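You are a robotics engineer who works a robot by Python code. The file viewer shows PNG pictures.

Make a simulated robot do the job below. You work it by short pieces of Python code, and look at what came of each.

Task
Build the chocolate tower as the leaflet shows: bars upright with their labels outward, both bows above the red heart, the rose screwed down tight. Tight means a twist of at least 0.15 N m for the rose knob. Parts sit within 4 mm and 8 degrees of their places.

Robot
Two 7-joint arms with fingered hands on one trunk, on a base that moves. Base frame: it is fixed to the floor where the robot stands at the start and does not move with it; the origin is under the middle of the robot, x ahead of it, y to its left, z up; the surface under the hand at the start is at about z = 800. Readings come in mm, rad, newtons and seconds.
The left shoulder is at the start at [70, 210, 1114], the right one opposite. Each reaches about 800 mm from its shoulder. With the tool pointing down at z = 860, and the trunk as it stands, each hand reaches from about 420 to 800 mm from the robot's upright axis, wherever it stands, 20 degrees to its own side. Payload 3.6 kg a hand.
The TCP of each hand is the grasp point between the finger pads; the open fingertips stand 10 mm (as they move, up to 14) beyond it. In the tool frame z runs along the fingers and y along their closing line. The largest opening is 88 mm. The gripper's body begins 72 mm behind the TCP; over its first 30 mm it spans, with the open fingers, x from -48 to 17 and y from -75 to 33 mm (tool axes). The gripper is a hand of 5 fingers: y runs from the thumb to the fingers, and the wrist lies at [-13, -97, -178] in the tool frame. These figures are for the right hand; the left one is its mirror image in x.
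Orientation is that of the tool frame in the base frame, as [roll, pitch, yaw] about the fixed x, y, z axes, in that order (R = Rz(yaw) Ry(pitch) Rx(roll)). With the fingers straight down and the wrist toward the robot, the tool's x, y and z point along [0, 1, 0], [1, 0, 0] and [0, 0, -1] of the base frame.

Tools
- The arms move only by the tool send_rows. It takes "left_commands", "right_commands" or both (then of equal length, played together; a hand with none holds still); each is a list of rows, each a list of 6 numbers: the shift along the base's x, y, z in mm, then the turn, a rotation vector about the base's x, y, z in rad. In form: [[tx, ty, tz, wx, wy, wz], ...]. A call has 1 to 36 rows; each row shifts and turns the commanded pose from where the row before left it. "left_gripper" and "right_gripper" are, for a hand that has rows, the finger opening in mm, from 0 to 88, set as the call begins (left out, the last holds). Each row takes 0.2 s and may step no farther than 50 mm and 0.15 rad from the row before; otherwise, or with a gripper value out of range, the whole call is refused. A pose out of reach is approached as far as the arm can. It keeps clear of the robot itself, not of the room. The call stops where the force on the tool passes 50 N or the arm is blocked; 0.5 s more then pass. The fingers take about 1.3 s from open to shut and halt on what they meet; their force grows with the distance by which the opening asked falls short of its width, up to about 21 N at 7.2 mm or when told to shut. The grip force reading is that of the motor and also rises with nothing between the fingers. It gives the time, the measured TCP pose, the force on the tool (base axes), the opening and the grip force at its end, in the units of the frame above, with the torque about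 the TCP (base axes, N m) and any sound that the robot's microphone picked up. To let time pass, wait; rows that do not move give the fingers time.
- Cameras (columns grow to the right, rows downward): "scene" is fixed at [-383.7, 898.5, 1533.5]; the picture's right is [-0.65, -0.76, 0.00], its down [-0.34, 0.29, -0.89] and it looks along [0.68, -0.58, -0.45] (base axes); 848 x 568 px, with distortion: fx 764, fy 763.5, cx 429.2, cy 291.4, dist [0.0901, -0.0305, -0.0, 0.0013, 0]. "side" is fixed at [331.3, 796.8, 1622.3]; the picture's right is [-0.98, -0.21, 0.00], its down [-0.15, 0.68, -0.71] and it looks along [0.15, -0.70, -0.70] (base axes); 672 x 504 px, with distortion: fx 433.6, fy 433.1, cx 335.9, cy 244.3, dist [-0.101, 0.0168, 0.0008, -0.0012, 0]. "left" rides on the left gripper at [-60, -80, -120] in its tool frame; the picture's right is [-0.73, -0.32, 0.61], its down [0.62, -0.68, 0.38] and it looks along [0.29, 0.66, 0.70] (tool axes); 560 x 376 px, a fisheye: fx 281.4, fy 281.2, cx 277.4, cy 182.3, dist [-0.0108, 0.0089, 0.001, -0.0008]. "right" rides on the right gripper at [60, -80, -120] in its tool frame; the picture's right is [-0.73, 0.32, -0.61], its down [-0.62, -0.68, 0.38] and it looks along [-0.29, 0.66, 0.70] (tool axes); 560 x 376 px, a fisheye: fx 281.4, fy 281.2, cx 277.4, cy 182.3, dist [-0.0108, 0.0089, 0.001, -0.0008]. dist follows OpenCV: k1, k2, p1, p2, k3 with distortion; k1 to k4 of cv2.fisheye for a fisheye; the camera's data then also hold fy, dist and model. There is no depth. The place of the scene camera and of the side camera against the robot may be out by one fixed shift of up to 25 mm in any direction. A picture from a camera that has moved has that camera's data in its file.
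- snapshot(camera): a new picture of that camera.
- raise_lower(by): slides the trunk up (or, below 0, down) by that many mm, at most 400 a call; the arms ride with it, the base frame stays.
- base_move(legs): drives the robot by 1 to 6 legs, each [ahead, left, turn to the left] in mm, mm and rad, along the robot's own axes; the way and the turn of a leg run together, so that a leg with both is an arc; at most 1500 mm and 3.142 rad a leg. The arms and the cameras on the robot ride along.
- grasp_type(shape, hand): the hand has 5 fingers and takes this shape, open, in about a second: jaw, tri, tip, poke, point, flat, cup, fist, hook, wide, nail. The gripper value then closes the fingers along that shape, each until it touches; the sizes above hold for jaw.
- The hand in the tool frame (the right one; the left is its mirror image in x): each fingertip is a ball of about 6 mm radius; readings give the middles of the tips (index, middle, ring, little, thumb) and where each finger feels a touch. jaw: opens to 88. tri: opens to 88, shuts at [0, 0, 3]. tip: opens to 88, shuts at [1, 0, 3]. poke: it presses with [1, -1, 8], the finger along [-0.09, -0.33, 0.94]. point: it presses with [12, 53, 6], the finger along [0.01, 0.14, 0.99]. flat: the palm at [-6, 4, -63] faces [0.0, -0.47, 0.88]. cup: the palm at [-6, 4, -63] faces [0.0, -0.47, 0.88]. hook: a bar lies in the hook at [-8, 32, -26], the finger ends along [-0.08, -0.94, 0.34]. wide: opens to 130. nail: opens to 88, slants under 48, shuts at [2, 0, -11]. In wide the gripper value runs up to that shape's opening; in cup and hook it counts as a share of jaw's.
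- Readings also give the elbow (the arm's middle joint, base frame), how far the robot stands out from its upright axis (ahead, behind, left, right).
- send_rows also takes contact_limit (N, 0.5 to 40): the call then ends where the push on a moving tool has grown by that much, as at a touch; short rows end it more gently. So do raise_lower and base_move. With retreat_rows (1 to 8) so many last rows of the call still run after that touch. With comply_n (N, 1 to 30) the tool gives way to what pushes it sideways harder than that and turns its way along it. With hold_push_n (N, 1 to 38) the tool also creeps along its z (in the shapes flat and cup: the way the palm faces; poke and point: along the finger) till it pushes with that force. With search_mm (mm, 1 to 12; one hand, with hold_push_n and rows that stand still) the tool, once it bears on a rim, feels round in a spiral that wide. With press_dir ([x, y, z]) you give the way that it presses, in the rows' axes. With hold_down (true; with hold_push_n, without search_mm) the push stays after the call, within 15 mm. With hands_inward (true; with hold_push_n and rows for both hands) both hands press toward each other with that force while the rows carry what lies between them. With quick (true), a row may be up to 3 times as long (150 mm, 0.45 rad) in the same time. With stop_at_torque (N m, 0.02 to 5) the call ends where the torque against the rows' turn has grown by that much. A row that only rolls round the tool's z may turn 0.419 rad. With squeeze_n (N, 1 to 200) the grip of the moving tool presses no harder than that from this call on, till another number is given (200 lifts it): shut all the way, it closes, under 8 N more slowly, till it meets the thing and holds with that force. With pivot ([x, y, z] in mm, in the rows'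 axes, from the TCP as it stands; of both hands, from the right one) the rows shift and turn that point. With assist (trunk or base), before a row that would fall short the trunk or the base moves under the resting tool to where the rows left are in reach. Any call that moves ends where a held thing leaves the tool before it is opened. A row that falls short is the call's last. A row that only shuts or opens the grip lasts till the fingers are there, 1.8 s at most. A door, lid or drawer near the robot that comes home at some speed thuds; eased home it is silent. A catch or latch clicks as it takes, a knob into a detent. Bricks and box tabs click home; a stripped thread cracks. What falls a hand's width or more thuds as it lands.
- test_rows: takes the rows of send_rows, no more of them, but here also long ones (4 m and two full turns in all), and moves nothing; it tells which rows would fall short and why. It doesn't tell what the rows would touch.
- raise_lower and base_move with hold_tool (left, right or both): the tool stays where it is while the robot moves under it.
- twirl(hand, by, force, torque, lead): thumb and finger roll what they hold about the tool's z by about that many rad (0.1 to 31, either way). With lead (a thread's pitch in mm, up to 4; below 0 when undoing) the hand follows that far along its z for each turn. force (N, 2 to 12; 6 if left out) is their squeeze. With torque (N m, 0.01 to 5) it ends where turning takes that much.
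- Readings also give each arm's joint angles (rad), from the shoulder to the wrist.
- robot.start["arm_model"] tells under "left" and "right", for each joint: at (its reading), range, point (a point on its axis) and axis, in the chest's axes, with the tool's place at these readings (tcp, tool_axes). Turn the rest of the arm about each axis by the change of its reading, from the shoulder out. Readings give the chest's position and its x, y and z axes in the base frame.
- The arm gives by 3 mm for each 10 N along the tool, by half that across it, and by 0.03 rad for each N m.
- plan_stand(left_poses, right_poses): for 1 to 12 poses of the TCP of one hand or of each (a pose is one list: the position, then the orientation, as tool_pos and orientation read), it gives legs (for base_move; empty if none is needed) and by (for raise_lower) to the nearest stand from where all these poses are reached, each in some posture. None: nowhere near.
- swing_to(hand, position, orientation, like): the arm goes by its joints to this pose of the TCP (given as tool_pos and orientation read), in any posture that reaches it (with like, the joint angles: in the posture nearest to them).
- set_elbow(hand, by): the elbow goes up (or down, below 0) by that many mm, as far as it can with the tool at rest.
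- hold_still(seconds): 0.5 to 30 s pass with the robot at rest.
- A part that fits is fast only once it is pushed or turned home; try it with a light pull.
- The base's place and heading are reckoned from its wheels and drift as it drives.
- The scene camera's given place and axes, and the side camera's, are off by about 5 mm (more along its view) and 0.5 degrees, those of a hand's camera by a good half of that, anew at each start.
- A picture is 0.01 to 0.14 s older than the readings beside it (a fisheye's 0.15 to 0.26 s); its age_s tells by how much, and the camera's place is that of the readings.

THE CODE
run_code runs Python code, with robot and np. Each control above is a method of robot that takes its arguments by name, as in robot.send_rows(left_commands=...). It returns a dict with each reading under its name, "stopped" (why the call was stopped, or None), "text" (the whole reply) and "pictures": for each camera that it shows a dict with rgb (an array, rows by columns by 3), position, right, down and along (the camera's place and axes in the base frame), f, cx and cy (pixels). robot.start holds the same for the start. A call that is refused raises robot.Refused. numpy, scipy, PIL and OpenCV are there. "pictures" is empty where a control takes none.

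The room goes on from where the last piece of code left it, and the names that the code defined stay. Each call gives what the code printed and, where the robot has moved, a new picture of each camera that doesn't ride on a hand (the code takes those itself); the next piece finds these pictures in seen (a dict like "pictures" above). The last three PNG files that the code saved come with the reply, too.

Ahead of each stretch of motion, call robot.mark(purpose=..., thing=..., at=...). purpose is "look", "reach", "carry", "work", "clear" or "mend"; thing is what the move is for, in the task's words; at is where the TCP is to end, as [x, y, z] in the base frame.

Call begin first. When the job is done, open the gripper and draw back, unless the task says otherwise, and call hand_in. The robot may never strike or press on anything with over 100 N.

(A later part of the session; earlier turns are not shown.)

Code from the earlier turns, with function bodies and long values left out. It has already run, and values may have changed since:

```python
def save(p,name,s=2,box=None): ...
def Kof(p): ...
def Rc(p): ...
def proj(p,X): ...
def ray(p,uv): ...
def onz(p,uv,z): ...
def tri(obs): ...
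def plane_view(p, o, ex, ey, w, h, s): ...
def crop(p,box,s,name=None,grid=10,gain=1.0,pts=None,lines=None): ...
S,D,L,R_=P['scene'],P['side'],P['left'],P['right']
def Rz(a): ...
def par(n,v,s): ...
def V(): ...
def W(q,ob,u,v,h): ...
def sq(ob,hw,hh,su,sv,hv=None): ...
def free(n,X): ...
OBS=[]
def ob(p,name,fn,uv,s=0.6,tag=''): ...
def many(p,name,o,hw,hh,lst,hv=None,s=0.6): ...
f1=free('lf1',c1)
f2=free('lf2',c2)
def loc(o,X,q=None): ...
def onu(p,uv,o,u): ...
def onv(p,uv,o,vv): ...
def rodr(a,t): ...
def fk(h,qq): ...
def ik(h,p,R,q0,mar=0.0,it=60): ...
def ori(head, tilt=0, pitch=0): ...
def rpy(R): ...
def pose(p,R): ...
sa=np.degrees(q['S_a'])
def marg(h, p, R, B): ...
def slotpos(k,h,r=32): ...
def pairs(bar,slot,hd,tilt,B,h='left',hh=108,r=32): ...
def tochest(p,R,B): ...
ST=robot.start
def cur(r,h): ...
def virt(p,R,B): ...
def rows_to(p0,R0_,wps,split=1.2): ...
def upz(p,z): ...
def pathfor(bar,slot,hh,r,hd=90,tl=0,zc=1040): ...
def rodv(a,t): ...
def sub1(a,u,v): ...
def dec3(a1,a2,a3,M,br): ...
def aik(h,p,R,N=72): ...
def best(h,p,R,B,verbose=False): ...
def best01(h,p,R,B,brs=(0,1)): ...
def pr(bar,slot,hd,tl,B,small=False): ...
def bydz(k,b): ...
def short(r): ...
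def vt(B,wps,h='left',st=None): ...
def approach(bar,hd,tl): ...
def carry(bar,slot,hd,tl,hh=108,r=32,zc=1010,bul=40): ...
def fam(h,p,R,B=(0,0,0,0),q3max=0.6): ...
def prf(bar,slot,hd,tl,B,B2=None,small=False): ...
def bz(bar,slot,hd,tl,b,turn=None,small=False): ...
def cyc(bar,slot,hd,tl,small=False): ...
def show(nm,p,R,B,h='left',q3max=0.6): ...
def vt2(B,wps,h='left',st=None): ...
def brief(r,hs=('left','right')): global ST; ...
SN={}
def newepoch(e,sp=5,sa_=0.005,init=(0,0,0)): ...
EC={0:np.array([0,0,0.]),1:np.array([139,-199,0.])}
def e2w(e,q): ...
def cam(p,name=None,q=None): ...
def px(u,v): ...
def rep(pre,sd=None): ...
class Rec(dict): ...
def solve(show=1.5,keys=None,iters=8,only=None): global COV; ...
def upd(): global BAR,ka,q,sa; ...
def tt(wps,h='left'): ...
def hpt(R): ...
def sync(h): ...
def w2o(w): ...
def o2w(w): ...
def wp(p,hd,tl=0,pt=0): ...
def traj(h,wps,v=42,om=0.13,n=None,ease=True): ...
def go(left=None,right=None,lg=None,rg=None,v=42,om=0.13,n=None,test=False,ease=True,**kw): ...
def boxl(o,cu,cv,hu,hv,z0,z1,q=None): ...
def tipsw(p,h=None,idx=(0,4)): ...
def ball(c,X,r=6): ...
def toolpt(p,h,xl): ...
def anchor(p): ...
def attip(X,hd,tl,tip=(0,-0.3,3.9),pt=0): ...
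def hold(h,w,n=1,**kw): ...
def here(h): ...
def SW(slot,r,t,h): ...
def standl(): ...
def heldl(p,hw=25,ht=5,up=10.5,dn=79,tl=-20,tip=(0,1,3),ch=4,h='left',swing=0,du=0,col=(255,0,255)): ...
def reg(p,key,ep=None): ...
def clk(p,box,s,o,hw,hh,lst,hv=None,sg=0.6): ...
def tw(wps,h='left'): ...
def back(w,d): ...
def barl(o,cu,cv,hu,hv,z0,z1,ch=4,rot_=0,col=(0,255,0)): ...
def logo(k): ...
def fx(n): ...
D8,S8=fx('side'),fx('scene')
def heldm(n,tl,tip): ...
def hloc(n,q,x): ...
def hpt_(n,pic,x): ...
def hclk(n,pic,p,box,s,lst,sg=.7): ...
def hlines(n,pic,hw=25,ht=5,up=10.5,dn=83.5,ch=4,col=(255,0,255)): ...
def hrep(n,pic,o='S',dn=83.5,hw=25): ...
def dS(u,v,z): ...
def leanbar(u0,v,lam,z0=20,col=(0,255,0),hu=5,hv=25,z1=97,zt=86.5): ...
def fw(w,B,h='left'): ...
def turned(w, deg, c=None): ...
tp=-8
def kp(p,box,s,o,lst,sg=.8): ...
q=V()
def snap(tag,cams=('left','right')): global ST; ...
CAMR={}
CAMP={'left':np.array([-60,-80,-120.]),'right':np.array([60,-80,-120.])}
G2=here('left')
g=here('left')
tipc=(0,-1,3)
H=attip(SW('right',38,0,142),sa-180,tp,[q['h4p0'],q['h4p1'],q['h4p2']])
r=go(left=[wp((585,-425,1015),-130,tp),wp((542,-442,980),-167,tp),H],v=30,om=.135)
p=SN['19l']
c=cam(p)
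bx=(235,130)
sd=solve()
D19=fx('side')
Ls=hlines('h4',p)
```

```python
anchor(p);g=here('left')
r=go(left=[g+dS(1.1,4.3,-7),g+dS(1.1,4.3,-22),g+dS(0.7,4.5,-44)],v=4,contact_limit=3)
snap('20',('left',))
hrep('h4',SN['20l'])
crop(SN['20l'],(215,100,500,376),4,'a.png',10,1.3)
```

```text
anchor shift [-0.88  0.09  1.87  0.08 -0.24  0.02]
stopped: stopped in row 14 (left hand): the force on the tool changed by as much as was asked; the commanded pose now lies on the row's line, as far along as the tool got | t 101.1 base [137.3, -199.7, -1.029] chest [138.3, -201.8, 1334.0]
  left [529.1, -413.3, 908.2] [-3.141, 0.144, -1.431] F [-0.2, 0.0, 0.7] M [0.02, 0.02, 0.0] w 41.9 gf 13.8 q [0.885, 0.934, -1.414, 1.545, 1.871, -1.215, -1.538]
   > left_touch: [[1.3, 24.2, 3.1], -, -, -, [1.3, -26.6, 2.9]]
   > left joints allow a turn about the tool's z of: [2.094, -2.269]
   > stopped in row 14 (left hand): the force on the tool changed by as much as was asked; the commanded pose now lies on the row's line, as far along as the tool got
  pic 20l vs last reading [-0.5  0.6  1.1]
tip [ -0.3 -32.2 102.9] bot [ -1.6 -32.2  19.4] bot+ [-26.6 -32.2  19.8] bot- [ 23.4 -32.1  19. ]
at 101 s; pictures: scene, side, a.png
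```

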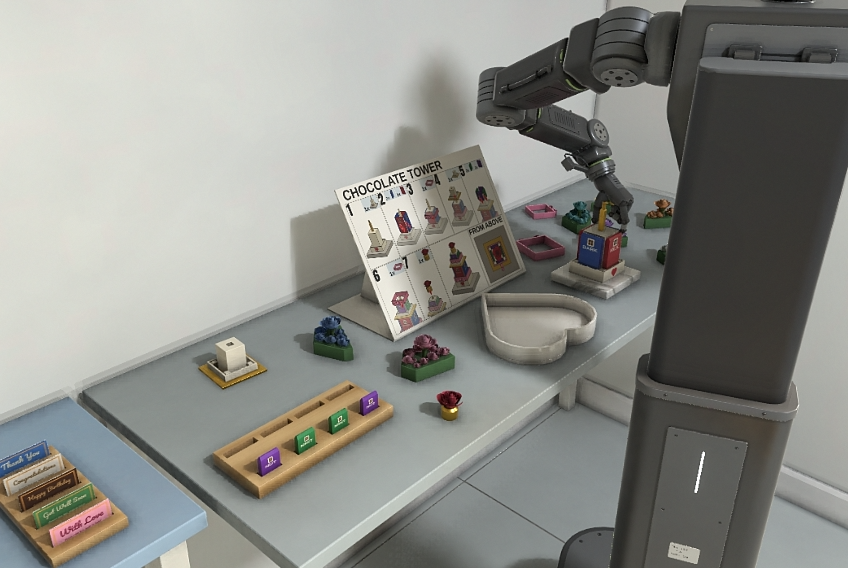

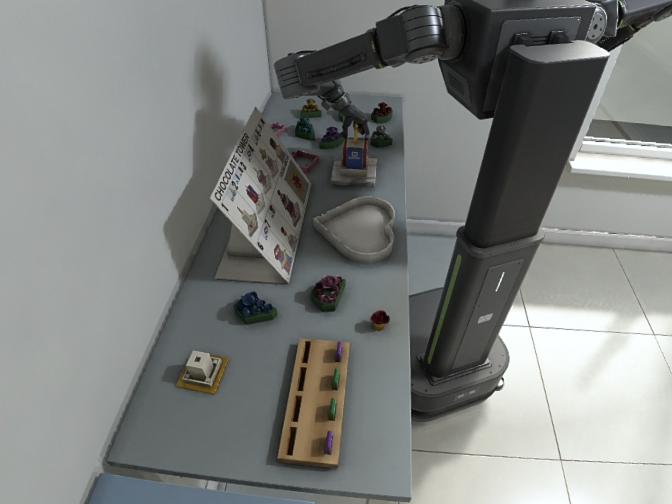

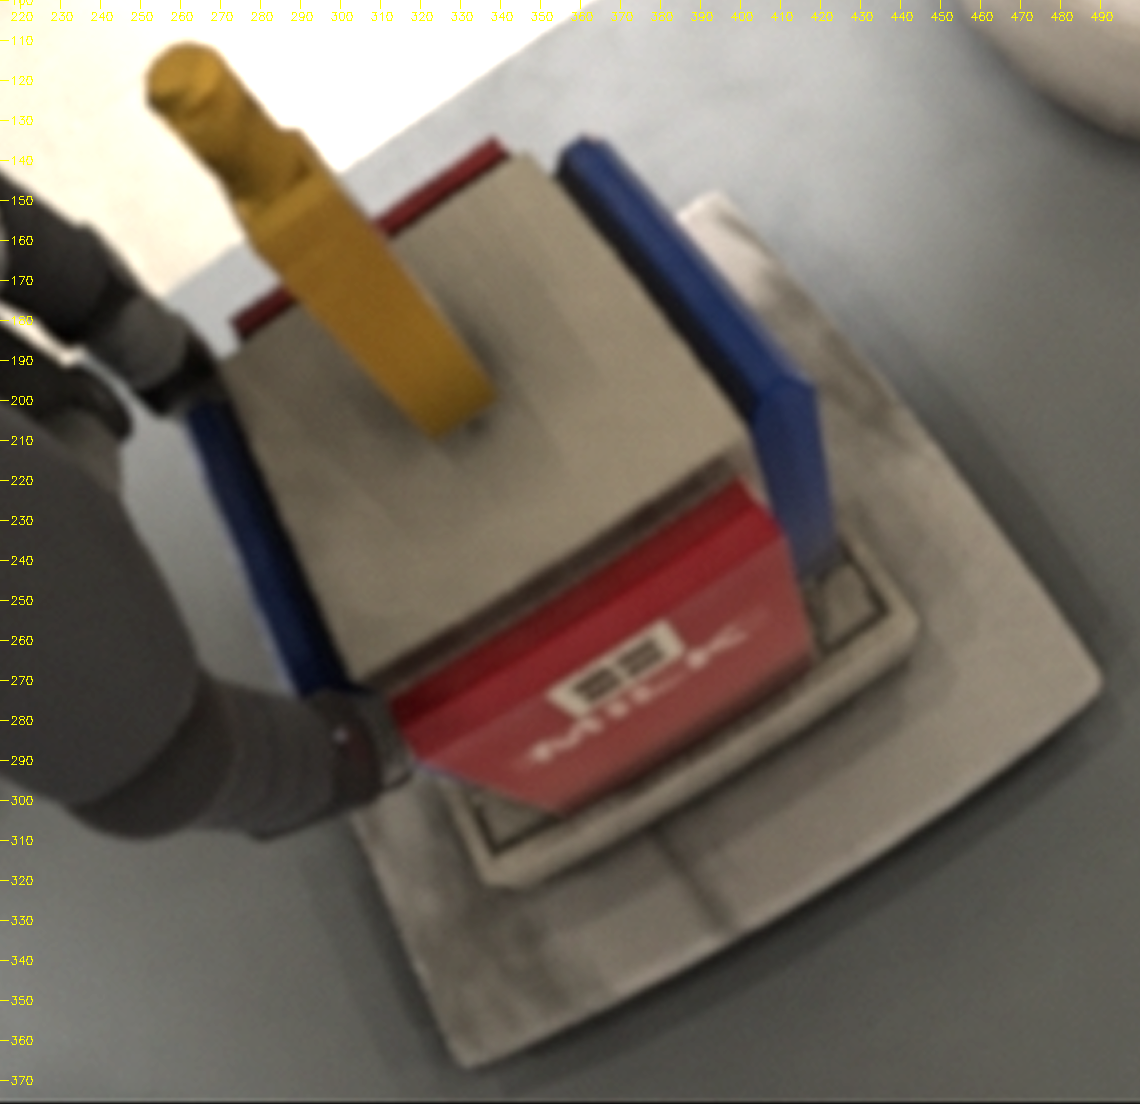

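```python
g=here('left');aa=np.degrees(q['A_a'])
robot.mark(purpose='clear',thing='blue bar in the right slot',at=(g+dS(0,-5,34))[:3].tolist())
hold('left',55)
Gp=attip(W(q,'A',0,35,10),aa,-15,tip=(0,-1,1.3))
path=[wp((590,-450,985),-130,-10),wp((675,-410,965),-60,-14),Gp+[0,0,75,0,0,0]]
Hr=attip(SW('right',35,0,205),sa-180,-15,tip=(0,-1,1.3))
print(tw([g+dS(0,-5,34)]+path+[Gp,Gp+[0,0,60,0,0,0],wp((680,-420,990),-60,-15),wp((600,-450,1015),-130,-15),Hr,Hr-[0,0,151,0,0,0]]))
r=go(left=[g+dS(0,-5,34)],n=2)
robot.mark(purpose='reach',thing='big pink ribbon',at=Gp[:3].tolist())
r=go(left=path,lg=88,v=40,om=.14)
snap('21',('left',));p=SN['21l'];c=cam(p)
def ringl(o,q_=None): 
    q=V();return boxl(o,0,0,q[o+'_w'],q[o+'_w'],0,q[o+'_h'])
save(p,'a.png',2.2);crop(c,(235,130,470,376),5,'b.png',10,1.3,lines=ringl('A')+[ball(c,X) for X in tipsw(p)])
```

```text
stopped: None | t 102.7 base [137.3, -199.7, -1.029] chest [138.1, -201.7, 1334.0]
  left [529.0, -413.0, 907.7] [-3.141, 0.144, -1.431] F [-0.3, 0.2, 0.0] M [0.03, 0.01, 0.01] w 55.7 gf 0.0 q [0.883, 0.934, -1.414, 1.543, 1.871, -1.213, -1.539]
   > left_mean force: [-0.2, -0.01, 0.14]
   > right_mean force: [-0.01, 0.01, 0.25]
   > left joints allow a turn about the tool's z of: [2.094, -2.269]
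  tips [[0.1, 33.2, 2.9], [-0.2, -35.0, 1.5]]
every row is in reach
stopped: None | t 103.7 base [137.2, -199.7, -1.029] chest [138.1, -201.7, 1334.0]
  left [528.9, -416.6, 942.5] [-3.141, 0.144, -1.431] F [0.4, 1.2, 0.4] M [0.03, 0.02, 0.02] w 55.7 gf 0.0 q [0.929, 0.97, -1.384, 1.62, 1.881, -1.26, -1.473]
   > left joints allow a turn about the tool's z of: [2.094, -2.094]
  err left [-0.9  1.7  0.3] [-0.  0. -0.] tips [[0.1, 33.2, 2.9], [-0.2, -35.0, 1.5]]
stopped: None | t 108.6 base [137.3, -199.7, -1.029] chest [137.8, -201.3, 1335.8]
  left [715.6, -366.3, 887.2] [-3.137, 0.262, 1.34] F [-0.4, 0.4, 0.1] M [0.0, 0.01, -0.04] w 77.7 gf 0.0 q [0.497, 1.279, -1.26, 1.796, 0.18, -0.813, 2.105]
   > left joints allow a turn about the tool's z of: [0.873, -1.92]
  err left [-1.8  0.7 -2.5] [ 0.05  0.25 -0.35] tips [[0.4, 48.8, 2.3], [-0.1, -49.9, 1.2]]
  pic 21l vs last reading [1.7 1.7 0.5]
at 109 s; pictures: scene, side, a.png, b.png
```

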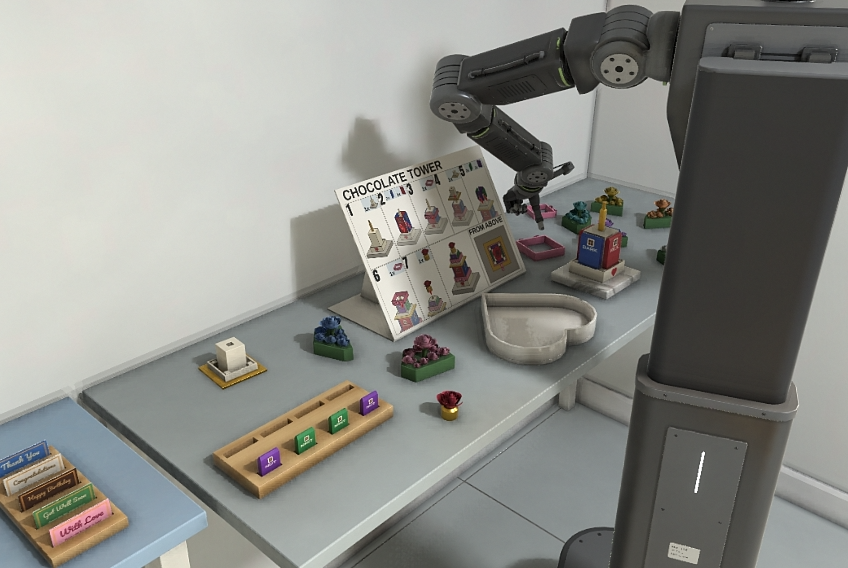

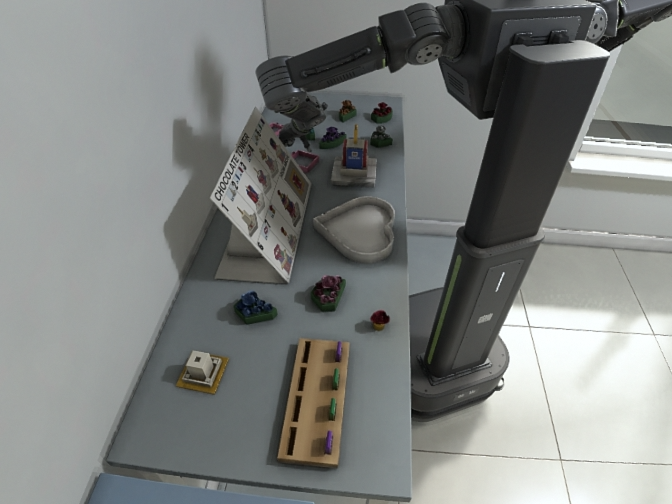

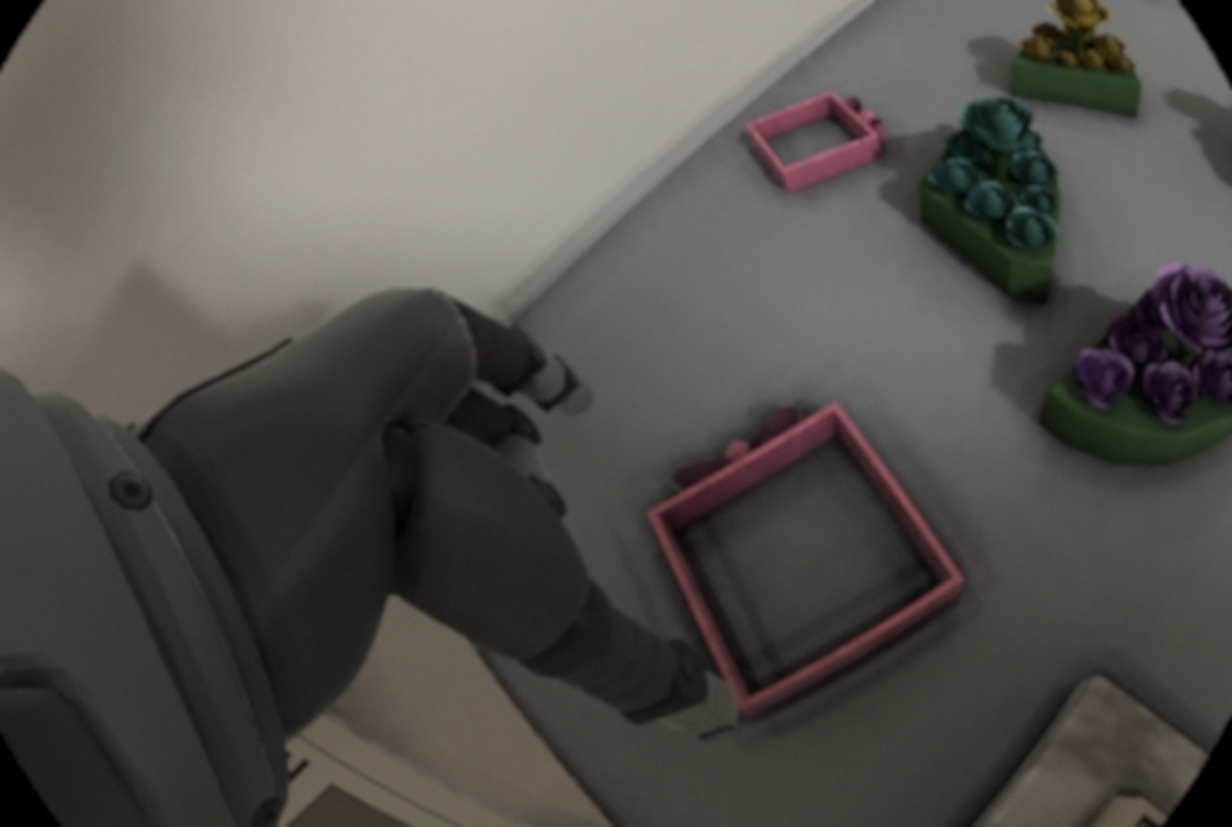

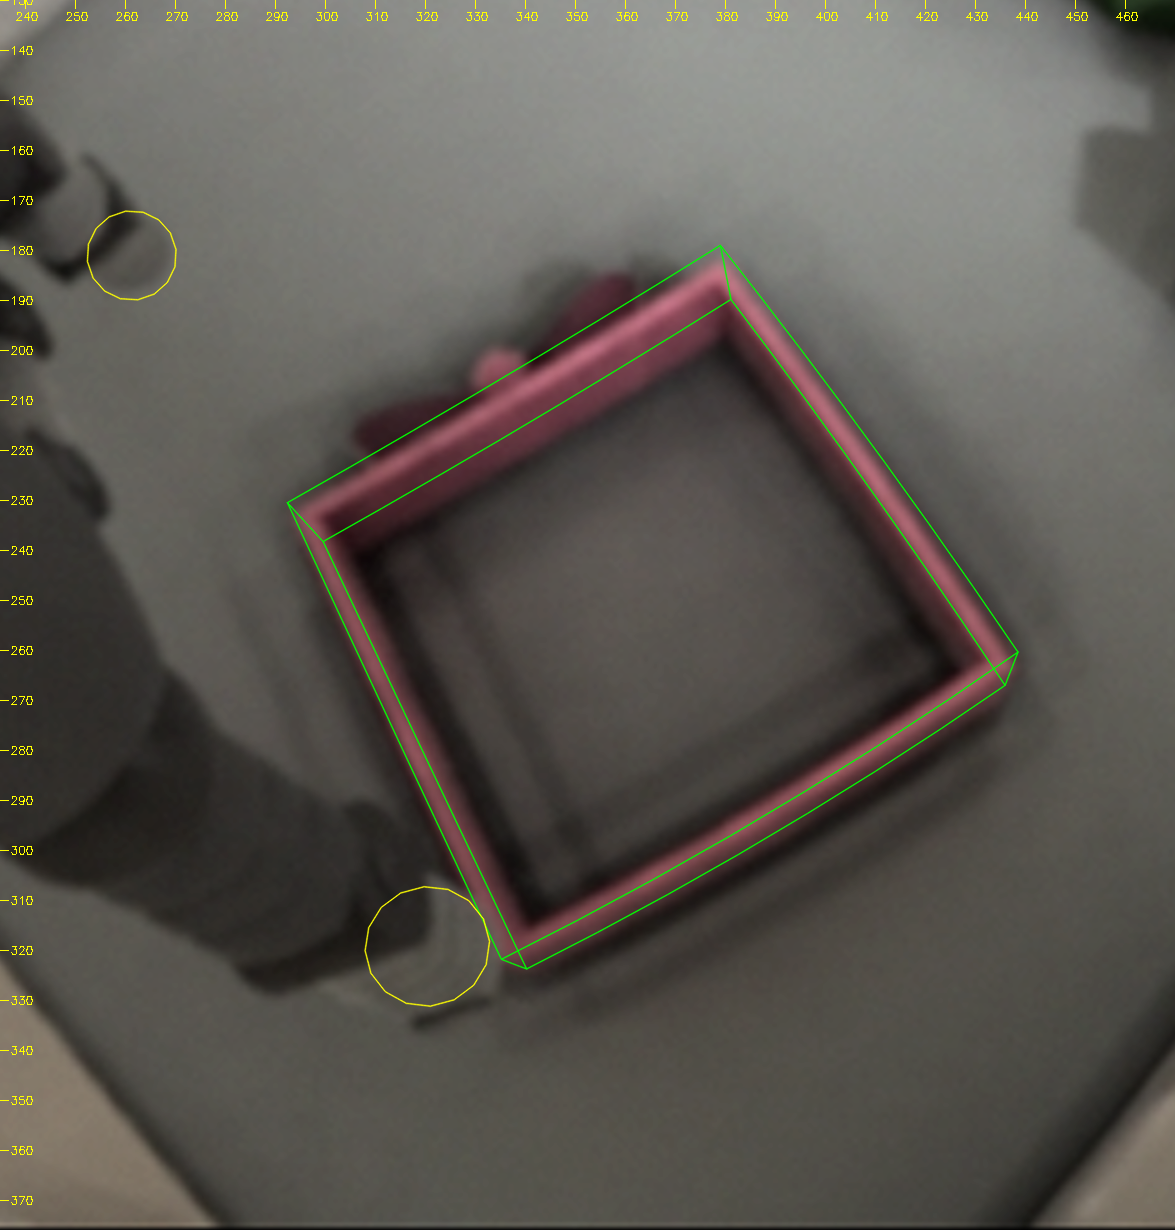

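```python
bx=(235,130);par('A_wi',39.2,1.5)
clk(p,bx,5,'A','w','h',[(1,1,290,513),(1,-1,723,258),(-1,-1,1013,665),(-1,1,510,965)],sg=.6)
clk(p,bx,5,'A','wi','h',[(-1,1,528,930),(-1,-1,980,660)],sg=.6)
clk(p,(-.27,-.27),2.2,'S','pl','ph',[(1,-1,1098,672)],sg=1)
clk(p,(-.27,-.27),2.2,'B','w','h',[(1,1,745,125),(1,-1,835,92),(-1,1,787,175)],sg=.8);clk(p,(-.27,-.27),2.2,'B','w',None,[(-1,1,790,193)],sg=.8)
sd=solve();upd();aa=np.degrees(q['A_a']);rep(('A_','B_','e2','21l_p','lf1','lf2'),sd)
c=cam(p)
print('wing',loc('A',onz(c,(235+352/5,130+435/5),q['zt']+13)),loc('A',onz(c,(235+635/5,130+278/5),q['zt']+13)),'knot',loc('A',onz(c,(235+488/5,130+350/5),q['zt']+10)))
e0,e1=f2(q),f1(q)
def dedge(X):
    t=np.clip((X-e0)@(e1-e0)/((e1-e0)@(e1-e0)),0,1);return round(float(np.linalg.norm(X-e0-t*(e1-e0))))
Gp=attip(W(q,'A',0,35,10),aa,-15,tip=(0,-1,1.3))
for x in [(13,-55,-125),(13,-76,-150),(13,-97,-178),(45,-30,-90),(48,0,-70),(45,30,-45)]: print(x,dedge(Gp[:3]+ori(*Gp[3:])@np.array(x)))
```

```text
resid 0r right S pl ph -1 1 [3.  0.9]
  resid 10l left S w ph -1 1 [ 1.6 -1.7]
{'lf10': (793.6, 1.6), 'lf11': (-283.2, 1.3), 'lf12': (1064.4, 1.6), 'lf20': (644.6, 1.6), 'lf21': (-298.7, 1.5), 'lf22': (805.7, 3.3), 'A_x': (703.6, 0.8), 'A_y': (-411.7, 0.7), 'A_a': (-0.243, 0.0036), 'A_w': (42.0, 0.2), 'A_h': (17.5, 0.7), 'B_x': (867.5, 1.5), 'B_y': (-596.8, 1.6), 'B_a': (-0.4141, 0.0115), 'B_w': (31.5, 0.5), 'B_h': (14.1, 1.1), 'e2x': (-0.5, 1.0), 'e2y': (-0.2, 1.3), 'e2a': (-0.0186, 0.0024), '21l_p0': (0.7, 0.7), '21l_p1': (-0.2, 0.8), '21l_p2': (0.9, 0.7), 'A_wi': (37.8, 0.3)}
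wing [52.60354435 27.59200249 13.        ] [ 50.59116457 -28.40244128  13.        ] knot [55.41563572 -0.25748876 10.        ]
(13, -55, -125) 50
(13, -76, -150) 71
(13, -97, -178) 99
(45, -30, -90) 14
(48, 0, -70) 46
(45, 30, -45) 84
at 109 s; pictures: none, as the robot has not moved
```

```python
anchor(p)
G=attip(W(q,'A',0,35,11.3),aa,-13,tip=(0,-0.5,1.7))
r=go(left=[G+[0,0,24,0,0,0],G],v=12,contact_limit=3)
snap('22',('left',));p=SN['22l'];c=cam(p)
print(loc('A',tipsw(p)).round(1))
crop(c,(215,90,480,376),4.5,'b.png',10,1.5,lines=ringl('A')[1:2]+[ball(c,X) for X in tipsw(p)])
```

```text
anchor shift [ 0.53  2.22 -1.08 -0.41  0.14  0.22]
stopped: None | t 114.7 base [137.3, -199.7, -1.029] chest [137.7, -201.5, 1335.8]
  left [716.2, -367.8, 817.1] [3.134, 0.228, 1.351] F [1.0, 0.1, -0.6] M [-0.03, -0.02, 0.0] w 77.7 gf 0.1 q [0.426, 1.094, -1.26, 1.553, 0.052, -0.77, 2.155]
   > left joints allow a turn about the tool's z of: [2.443, -2.443]
  err left [-0.1 -1.2  0.9] [-0.16 -0.4   0.36] tips [[0.4, 48.8, 2.3], [-0.1, -49.9, 1.2]]
  pic 22l vs last reading [-0.1  1.   0.6]
[[ 49.2  35.3  12.4]
 [-49.5  34.3  13. ]]
at 115 s; pictures: scene, side, b.png
```

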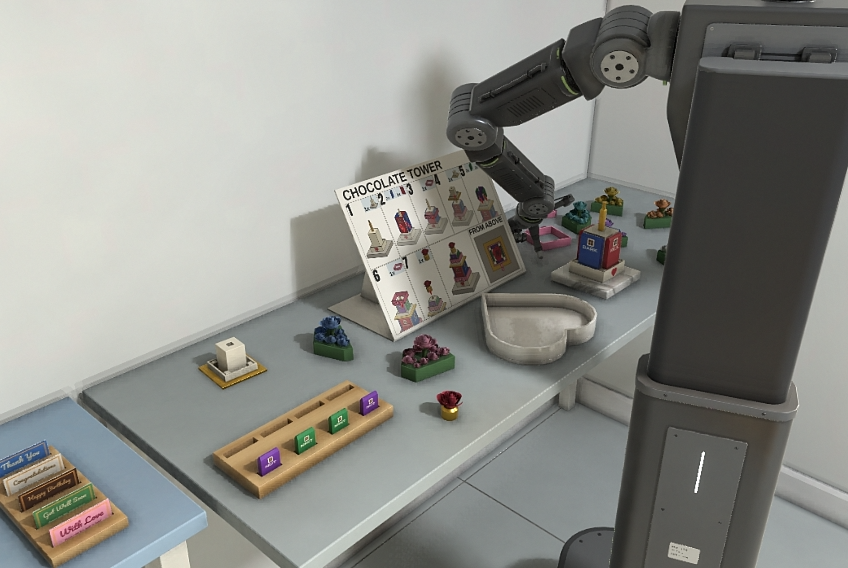

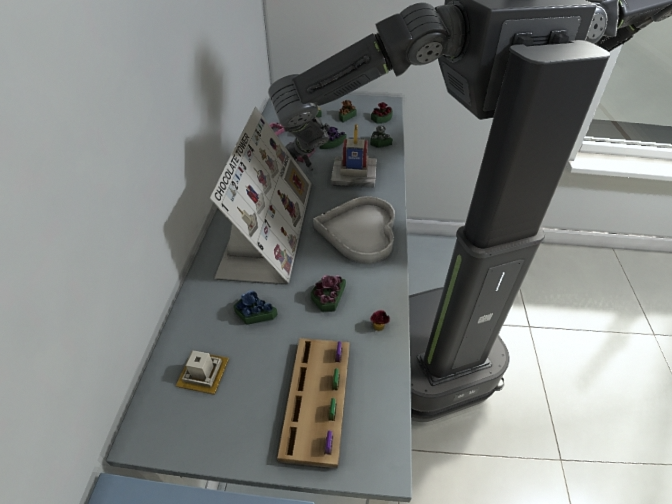

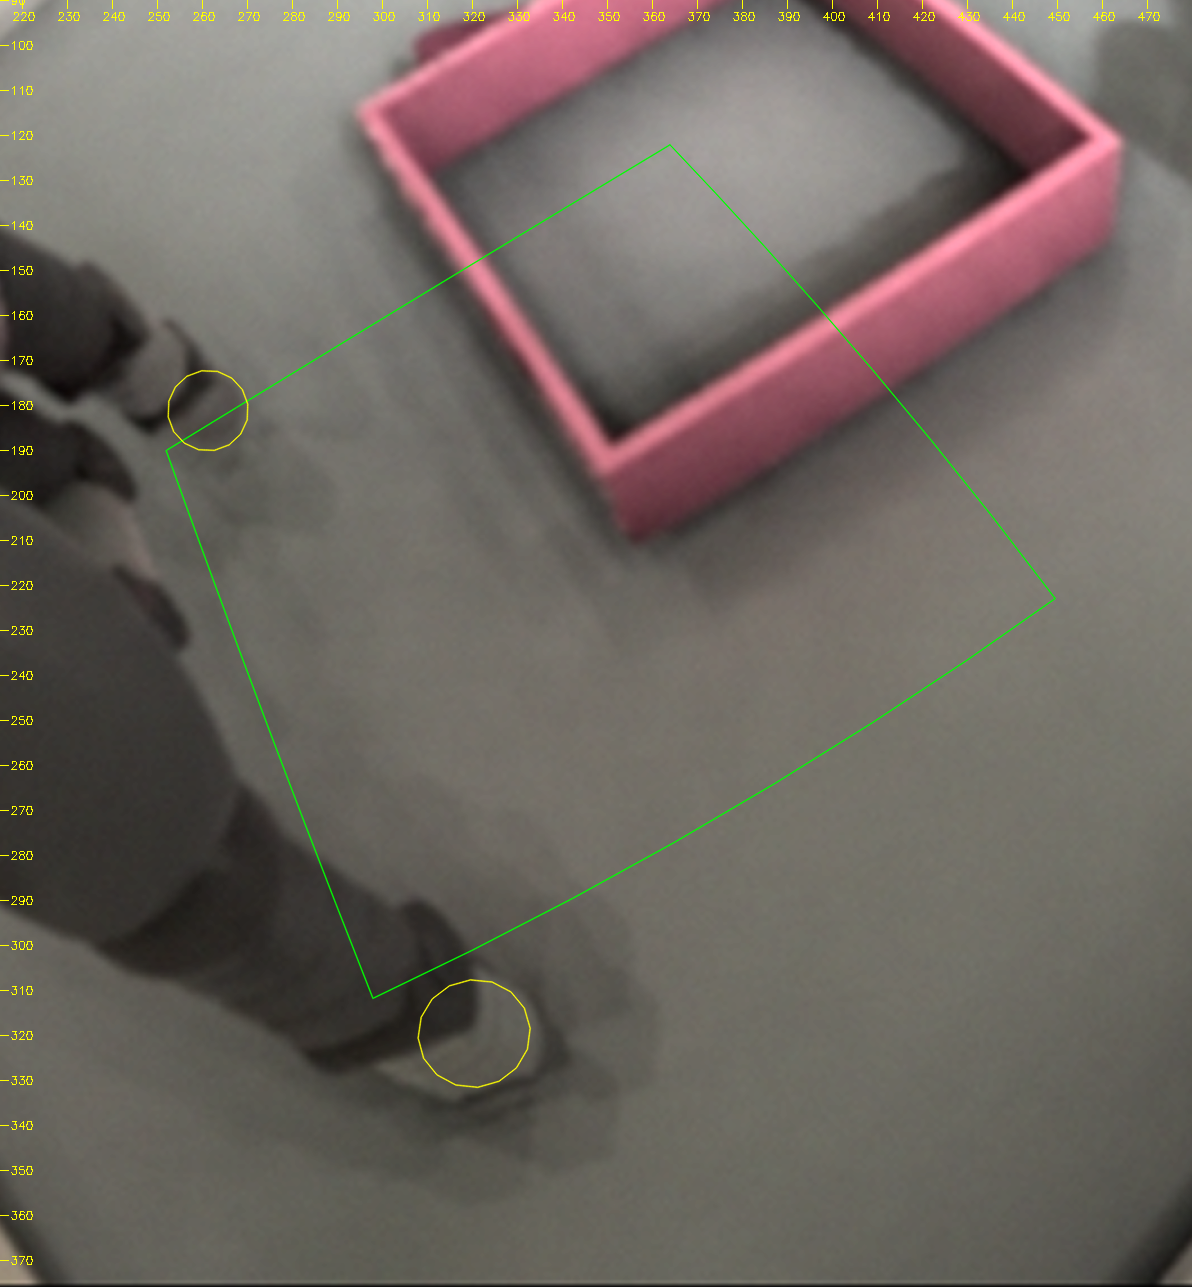

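```python
save(p,'a.png',2.4)
S22=fx('scene');crop(S22,(500,170,660,290),8,'b.png',10,1.3)
crop(c,(270,30,480,220),6,'c.png',10,1.3)
print(ST['text'])
```

```text
clock: 114.7
left_tool_pos: [716.2, -367.8, 817.1]
left_orientation: [3.134, 0.228, 1.351]
left_wrist_force: [1.0, 0.1, -0.6]
left_moment: [-0.03, -0.02, 0.0]
left_gripper_width: 77.7
left_gripper_force: 0.1
left_shape: tip
left_fingertips: [[0.4, 48.8, 2.3], [7.2, -4.2, -40.2], [20.8, -6.6, -46.7], [29.8, -6.7, -52.1], [-0.1, -49.9, 1.2]]
left_joint angles: [0.426, 1.094, -1.26, 1.553, 0.052, -0.77, 2.155]
left_elbow: [615.4, -80.7, 1188.7]
right_tool_pos: [-12.2, -702.7, 976.9]
right_orientation: [-3.14, 0.003, 1.061]
right_wrist_force: [-0.2, 0.8, -0.4]
right_moment: [0.02, -0.01, -0.04]
right_gripper_width: 87.9
right_gripper_force: 0.0
right_shape: jaw
right_fingertips: [[4.8, 49.4, 1.6], [-9.2, 50.2, 3.5], [-22.8, 49.5, -0.8], [-35.9, 48.5, -16.2], [-0.6, -50.3, 1.5]]
right_joint angles: [-0.19, 1.799, -0.677, 2.049, -1.918, 0.054, -3.019]
right_elbow: [-248.7, -552.4, 1381.6]
left joints allow a turn about the tool's z of: [2.443, -2.443]
trunk travel left (down, up): [-870.0, 70.0]
robot x, y, heading: [137.3, -199.7, -1.029]
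stands out: [487.0, 267.0, 537.0, 580.0]
chest position: [137.7, -201.5, 1335.8]
chest axes: [[0.5171, -0.8559, -0.0016], [0.8559, 0.5171, 0.0002], [0.0006, -0.0014, 1.0]]
at 115 s; pictures: a.png, b.png, c.png
```

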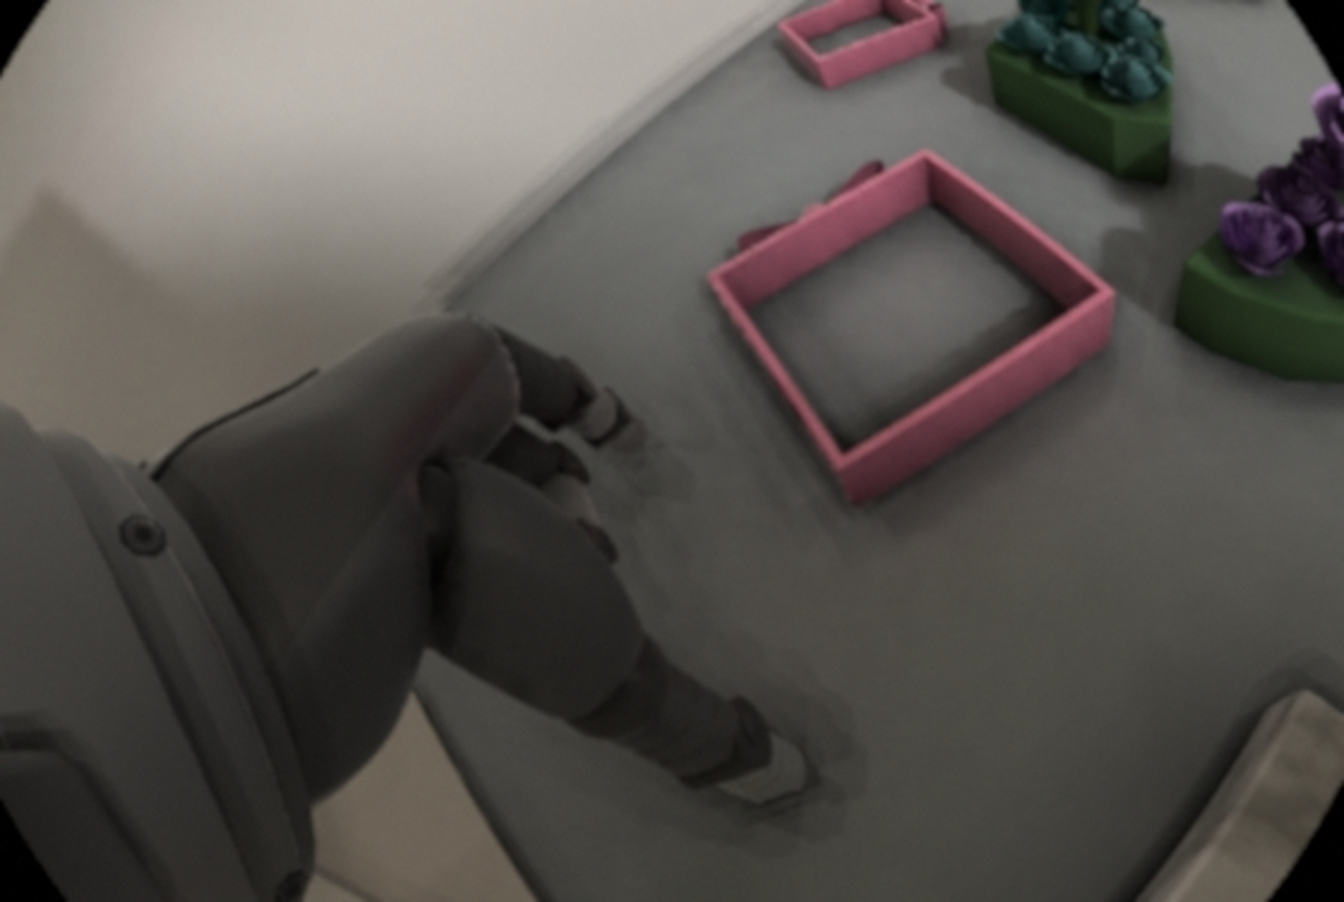

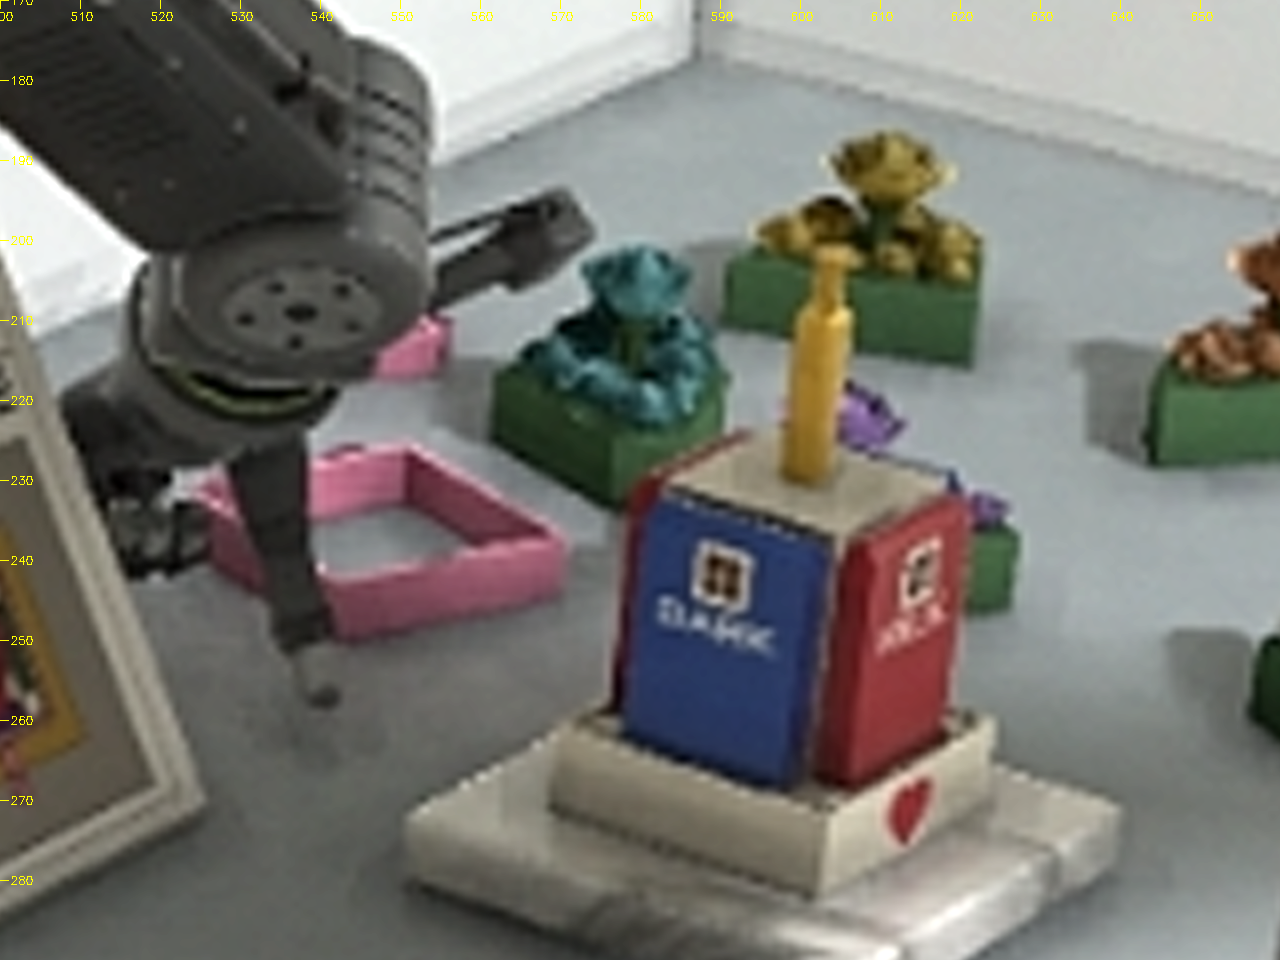

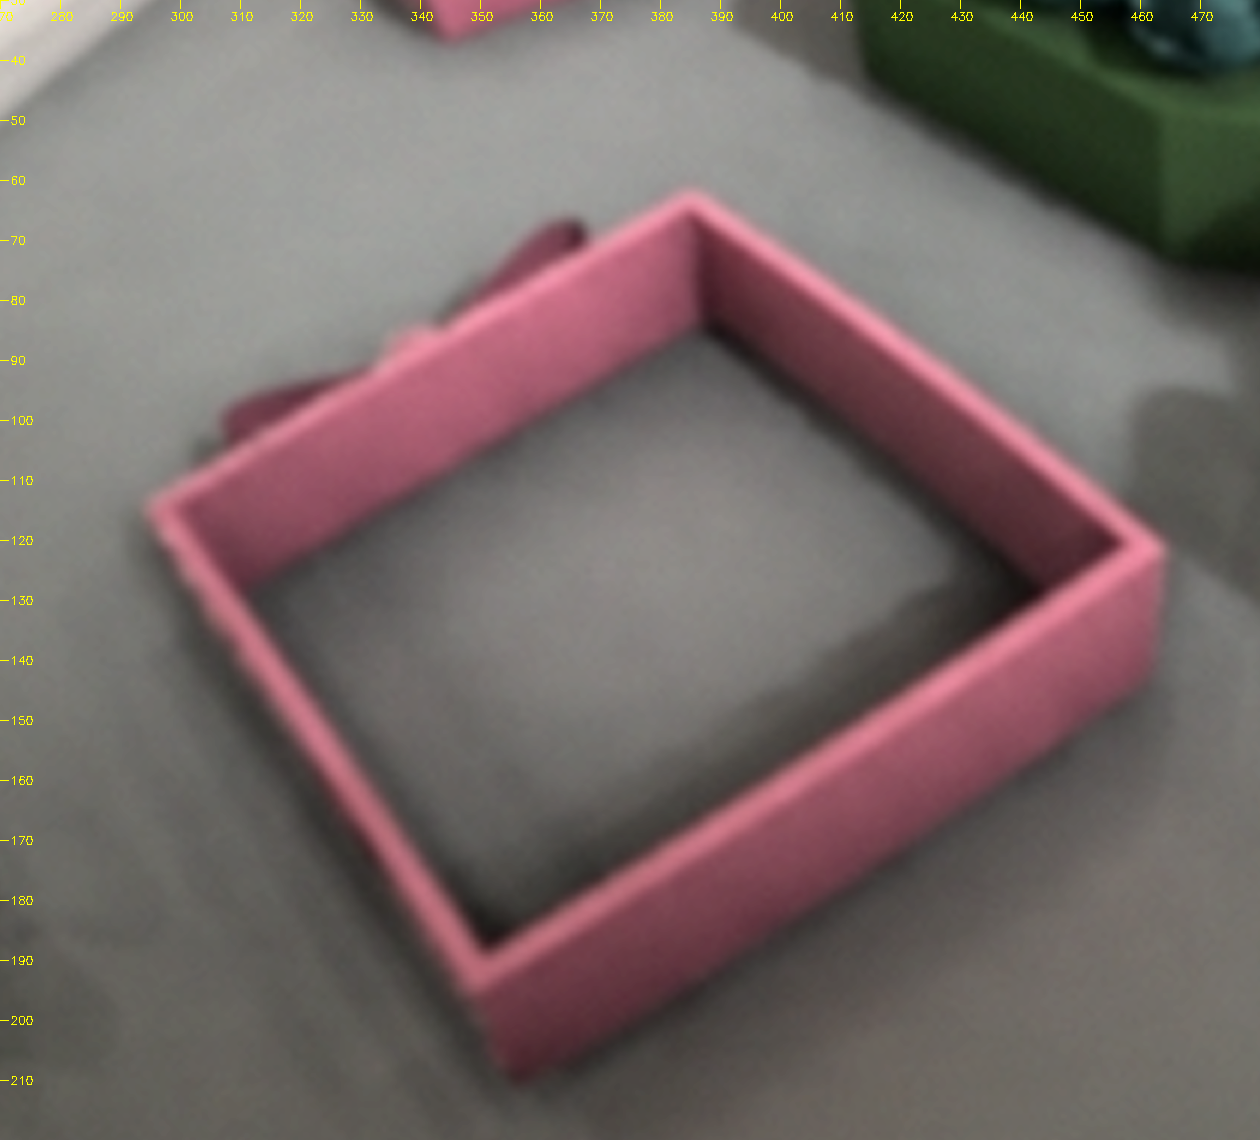

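```python
for n,v,s in [('C_x',735,99),('C_y',-465,99),('C_a',-.35,1)]: par(n,v,s)
def ringpt(o,ref,su,sv,w,h): return lambda q: W(q,o,su*q[ref+'_'+w],sv*q[ref+'_'+w],q[ref+'_'+h] if h else 0)
def rclk(p,box,s,o,ref,w,h,lst,sg=.6):
    for a,b,u,v in lst: ob(p,p['name'],ringpt(o,ref,a,b,w,h),(u/s+box[0],v/s+box[1]),sg,f'{o} {w} {h} {a} {b}')
bx=(270,30)
rclk(p,bx,6,'C','A','w','h',[(1,1,143,510),(1,-1,692,186),(-1,-1,1170,547),(-1,1,478,997)])
rclk(p,bx,6,'C','A','wi','h',[(1,1,180,513),(1,-1,690,209),(-1,-1,1124,545),(-1,1,487,955)])
rclk(p,bx,6,'C','A','w',None,[(-1,-1,1152,682),(-1,1,515,1088)])
rclk(S22,(500,170),8,'C','A','w','h',[(1,-1,410,443),(-1,-1,567,540)],.8)
clk(p,(-.3,-.3),2.4,'S','pl','ph',[(1,-1,1308,688)],sg=1);clk(p,(-.3,-.3),2.4,'B','w','h',[(1,1,777,24),(-1,1,820,62)],sg=.8);clk(p,(-.3,-.3),2.4,'B','w',None,[(-1,1,828,88)],sg=.8)
sd=solve();upd();rep(('A_','C_','B_','22l_p'),sd)
st0={k:robot.start[k] for k in robot.start if k.startswith(('left_','right_'))};L['st']=st0
P_,Rt=cur(st0,'left')
X,e=tri([(cam(L),(310,306)),(cam(D),(324.2,258.3))]);print('thumb IP in tool',((X-[q['e0x'],q['e0y'],0]-P_)@Rt).round(1),e)
crop(cam(D),(255,225,345,280),14,'a.png',10,1.5,lines=[ball(cam(D),X_) for X_ in tipsw(L)])
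crop(cam(S),(530,120,605,185),14,'b.png',10,1.3)
crop(cam(D8),(350,60,400,110),20,'c.png',10,1.3)
```

```text
resid 0r right S pl ph -1 1 [3.  0.9]
  resid 10l left S w ph -1 1 [ 1.6 -1.6]
  resid 21l left A wi h -1 1 [-1.7  0.5]
  resid 22l C w None -1 -1 [ 1.  -2.2]
{'A_x': (703.5, 0.8), 'A_y': (-411.7, 0.7), 'A_a': (-0.2433, 0.0036), 'A_w': (41.7, 0.2), 'A_h': (18.3, 0.4), 'B_x': (868.3, 1.4), 'B_y': (-597.3, 1.5), 'B_a': (-0.4186, 0.0098), 'B_w': (31.5, 0.5), 'B_h': (14.2, 0.8), 'A_wi': (38.1, 0.2), '22l_p0': (0.6, 0.7), '22l_p1': (0.1, 0.7), '22l_p2': (-0.5, 0.6), 'C_x': (733.1, 0.9), 'C_y': (-469.2, 0.9), 'C_a': (-0.2444, 0.0039)}
thumb IP in tool [ -1.5 -42.8 -10.1] [array([-1.2, -2.2]), array([0.6, 0.2])]
at 115 s; pictures: a.png, b.png, c.png
```

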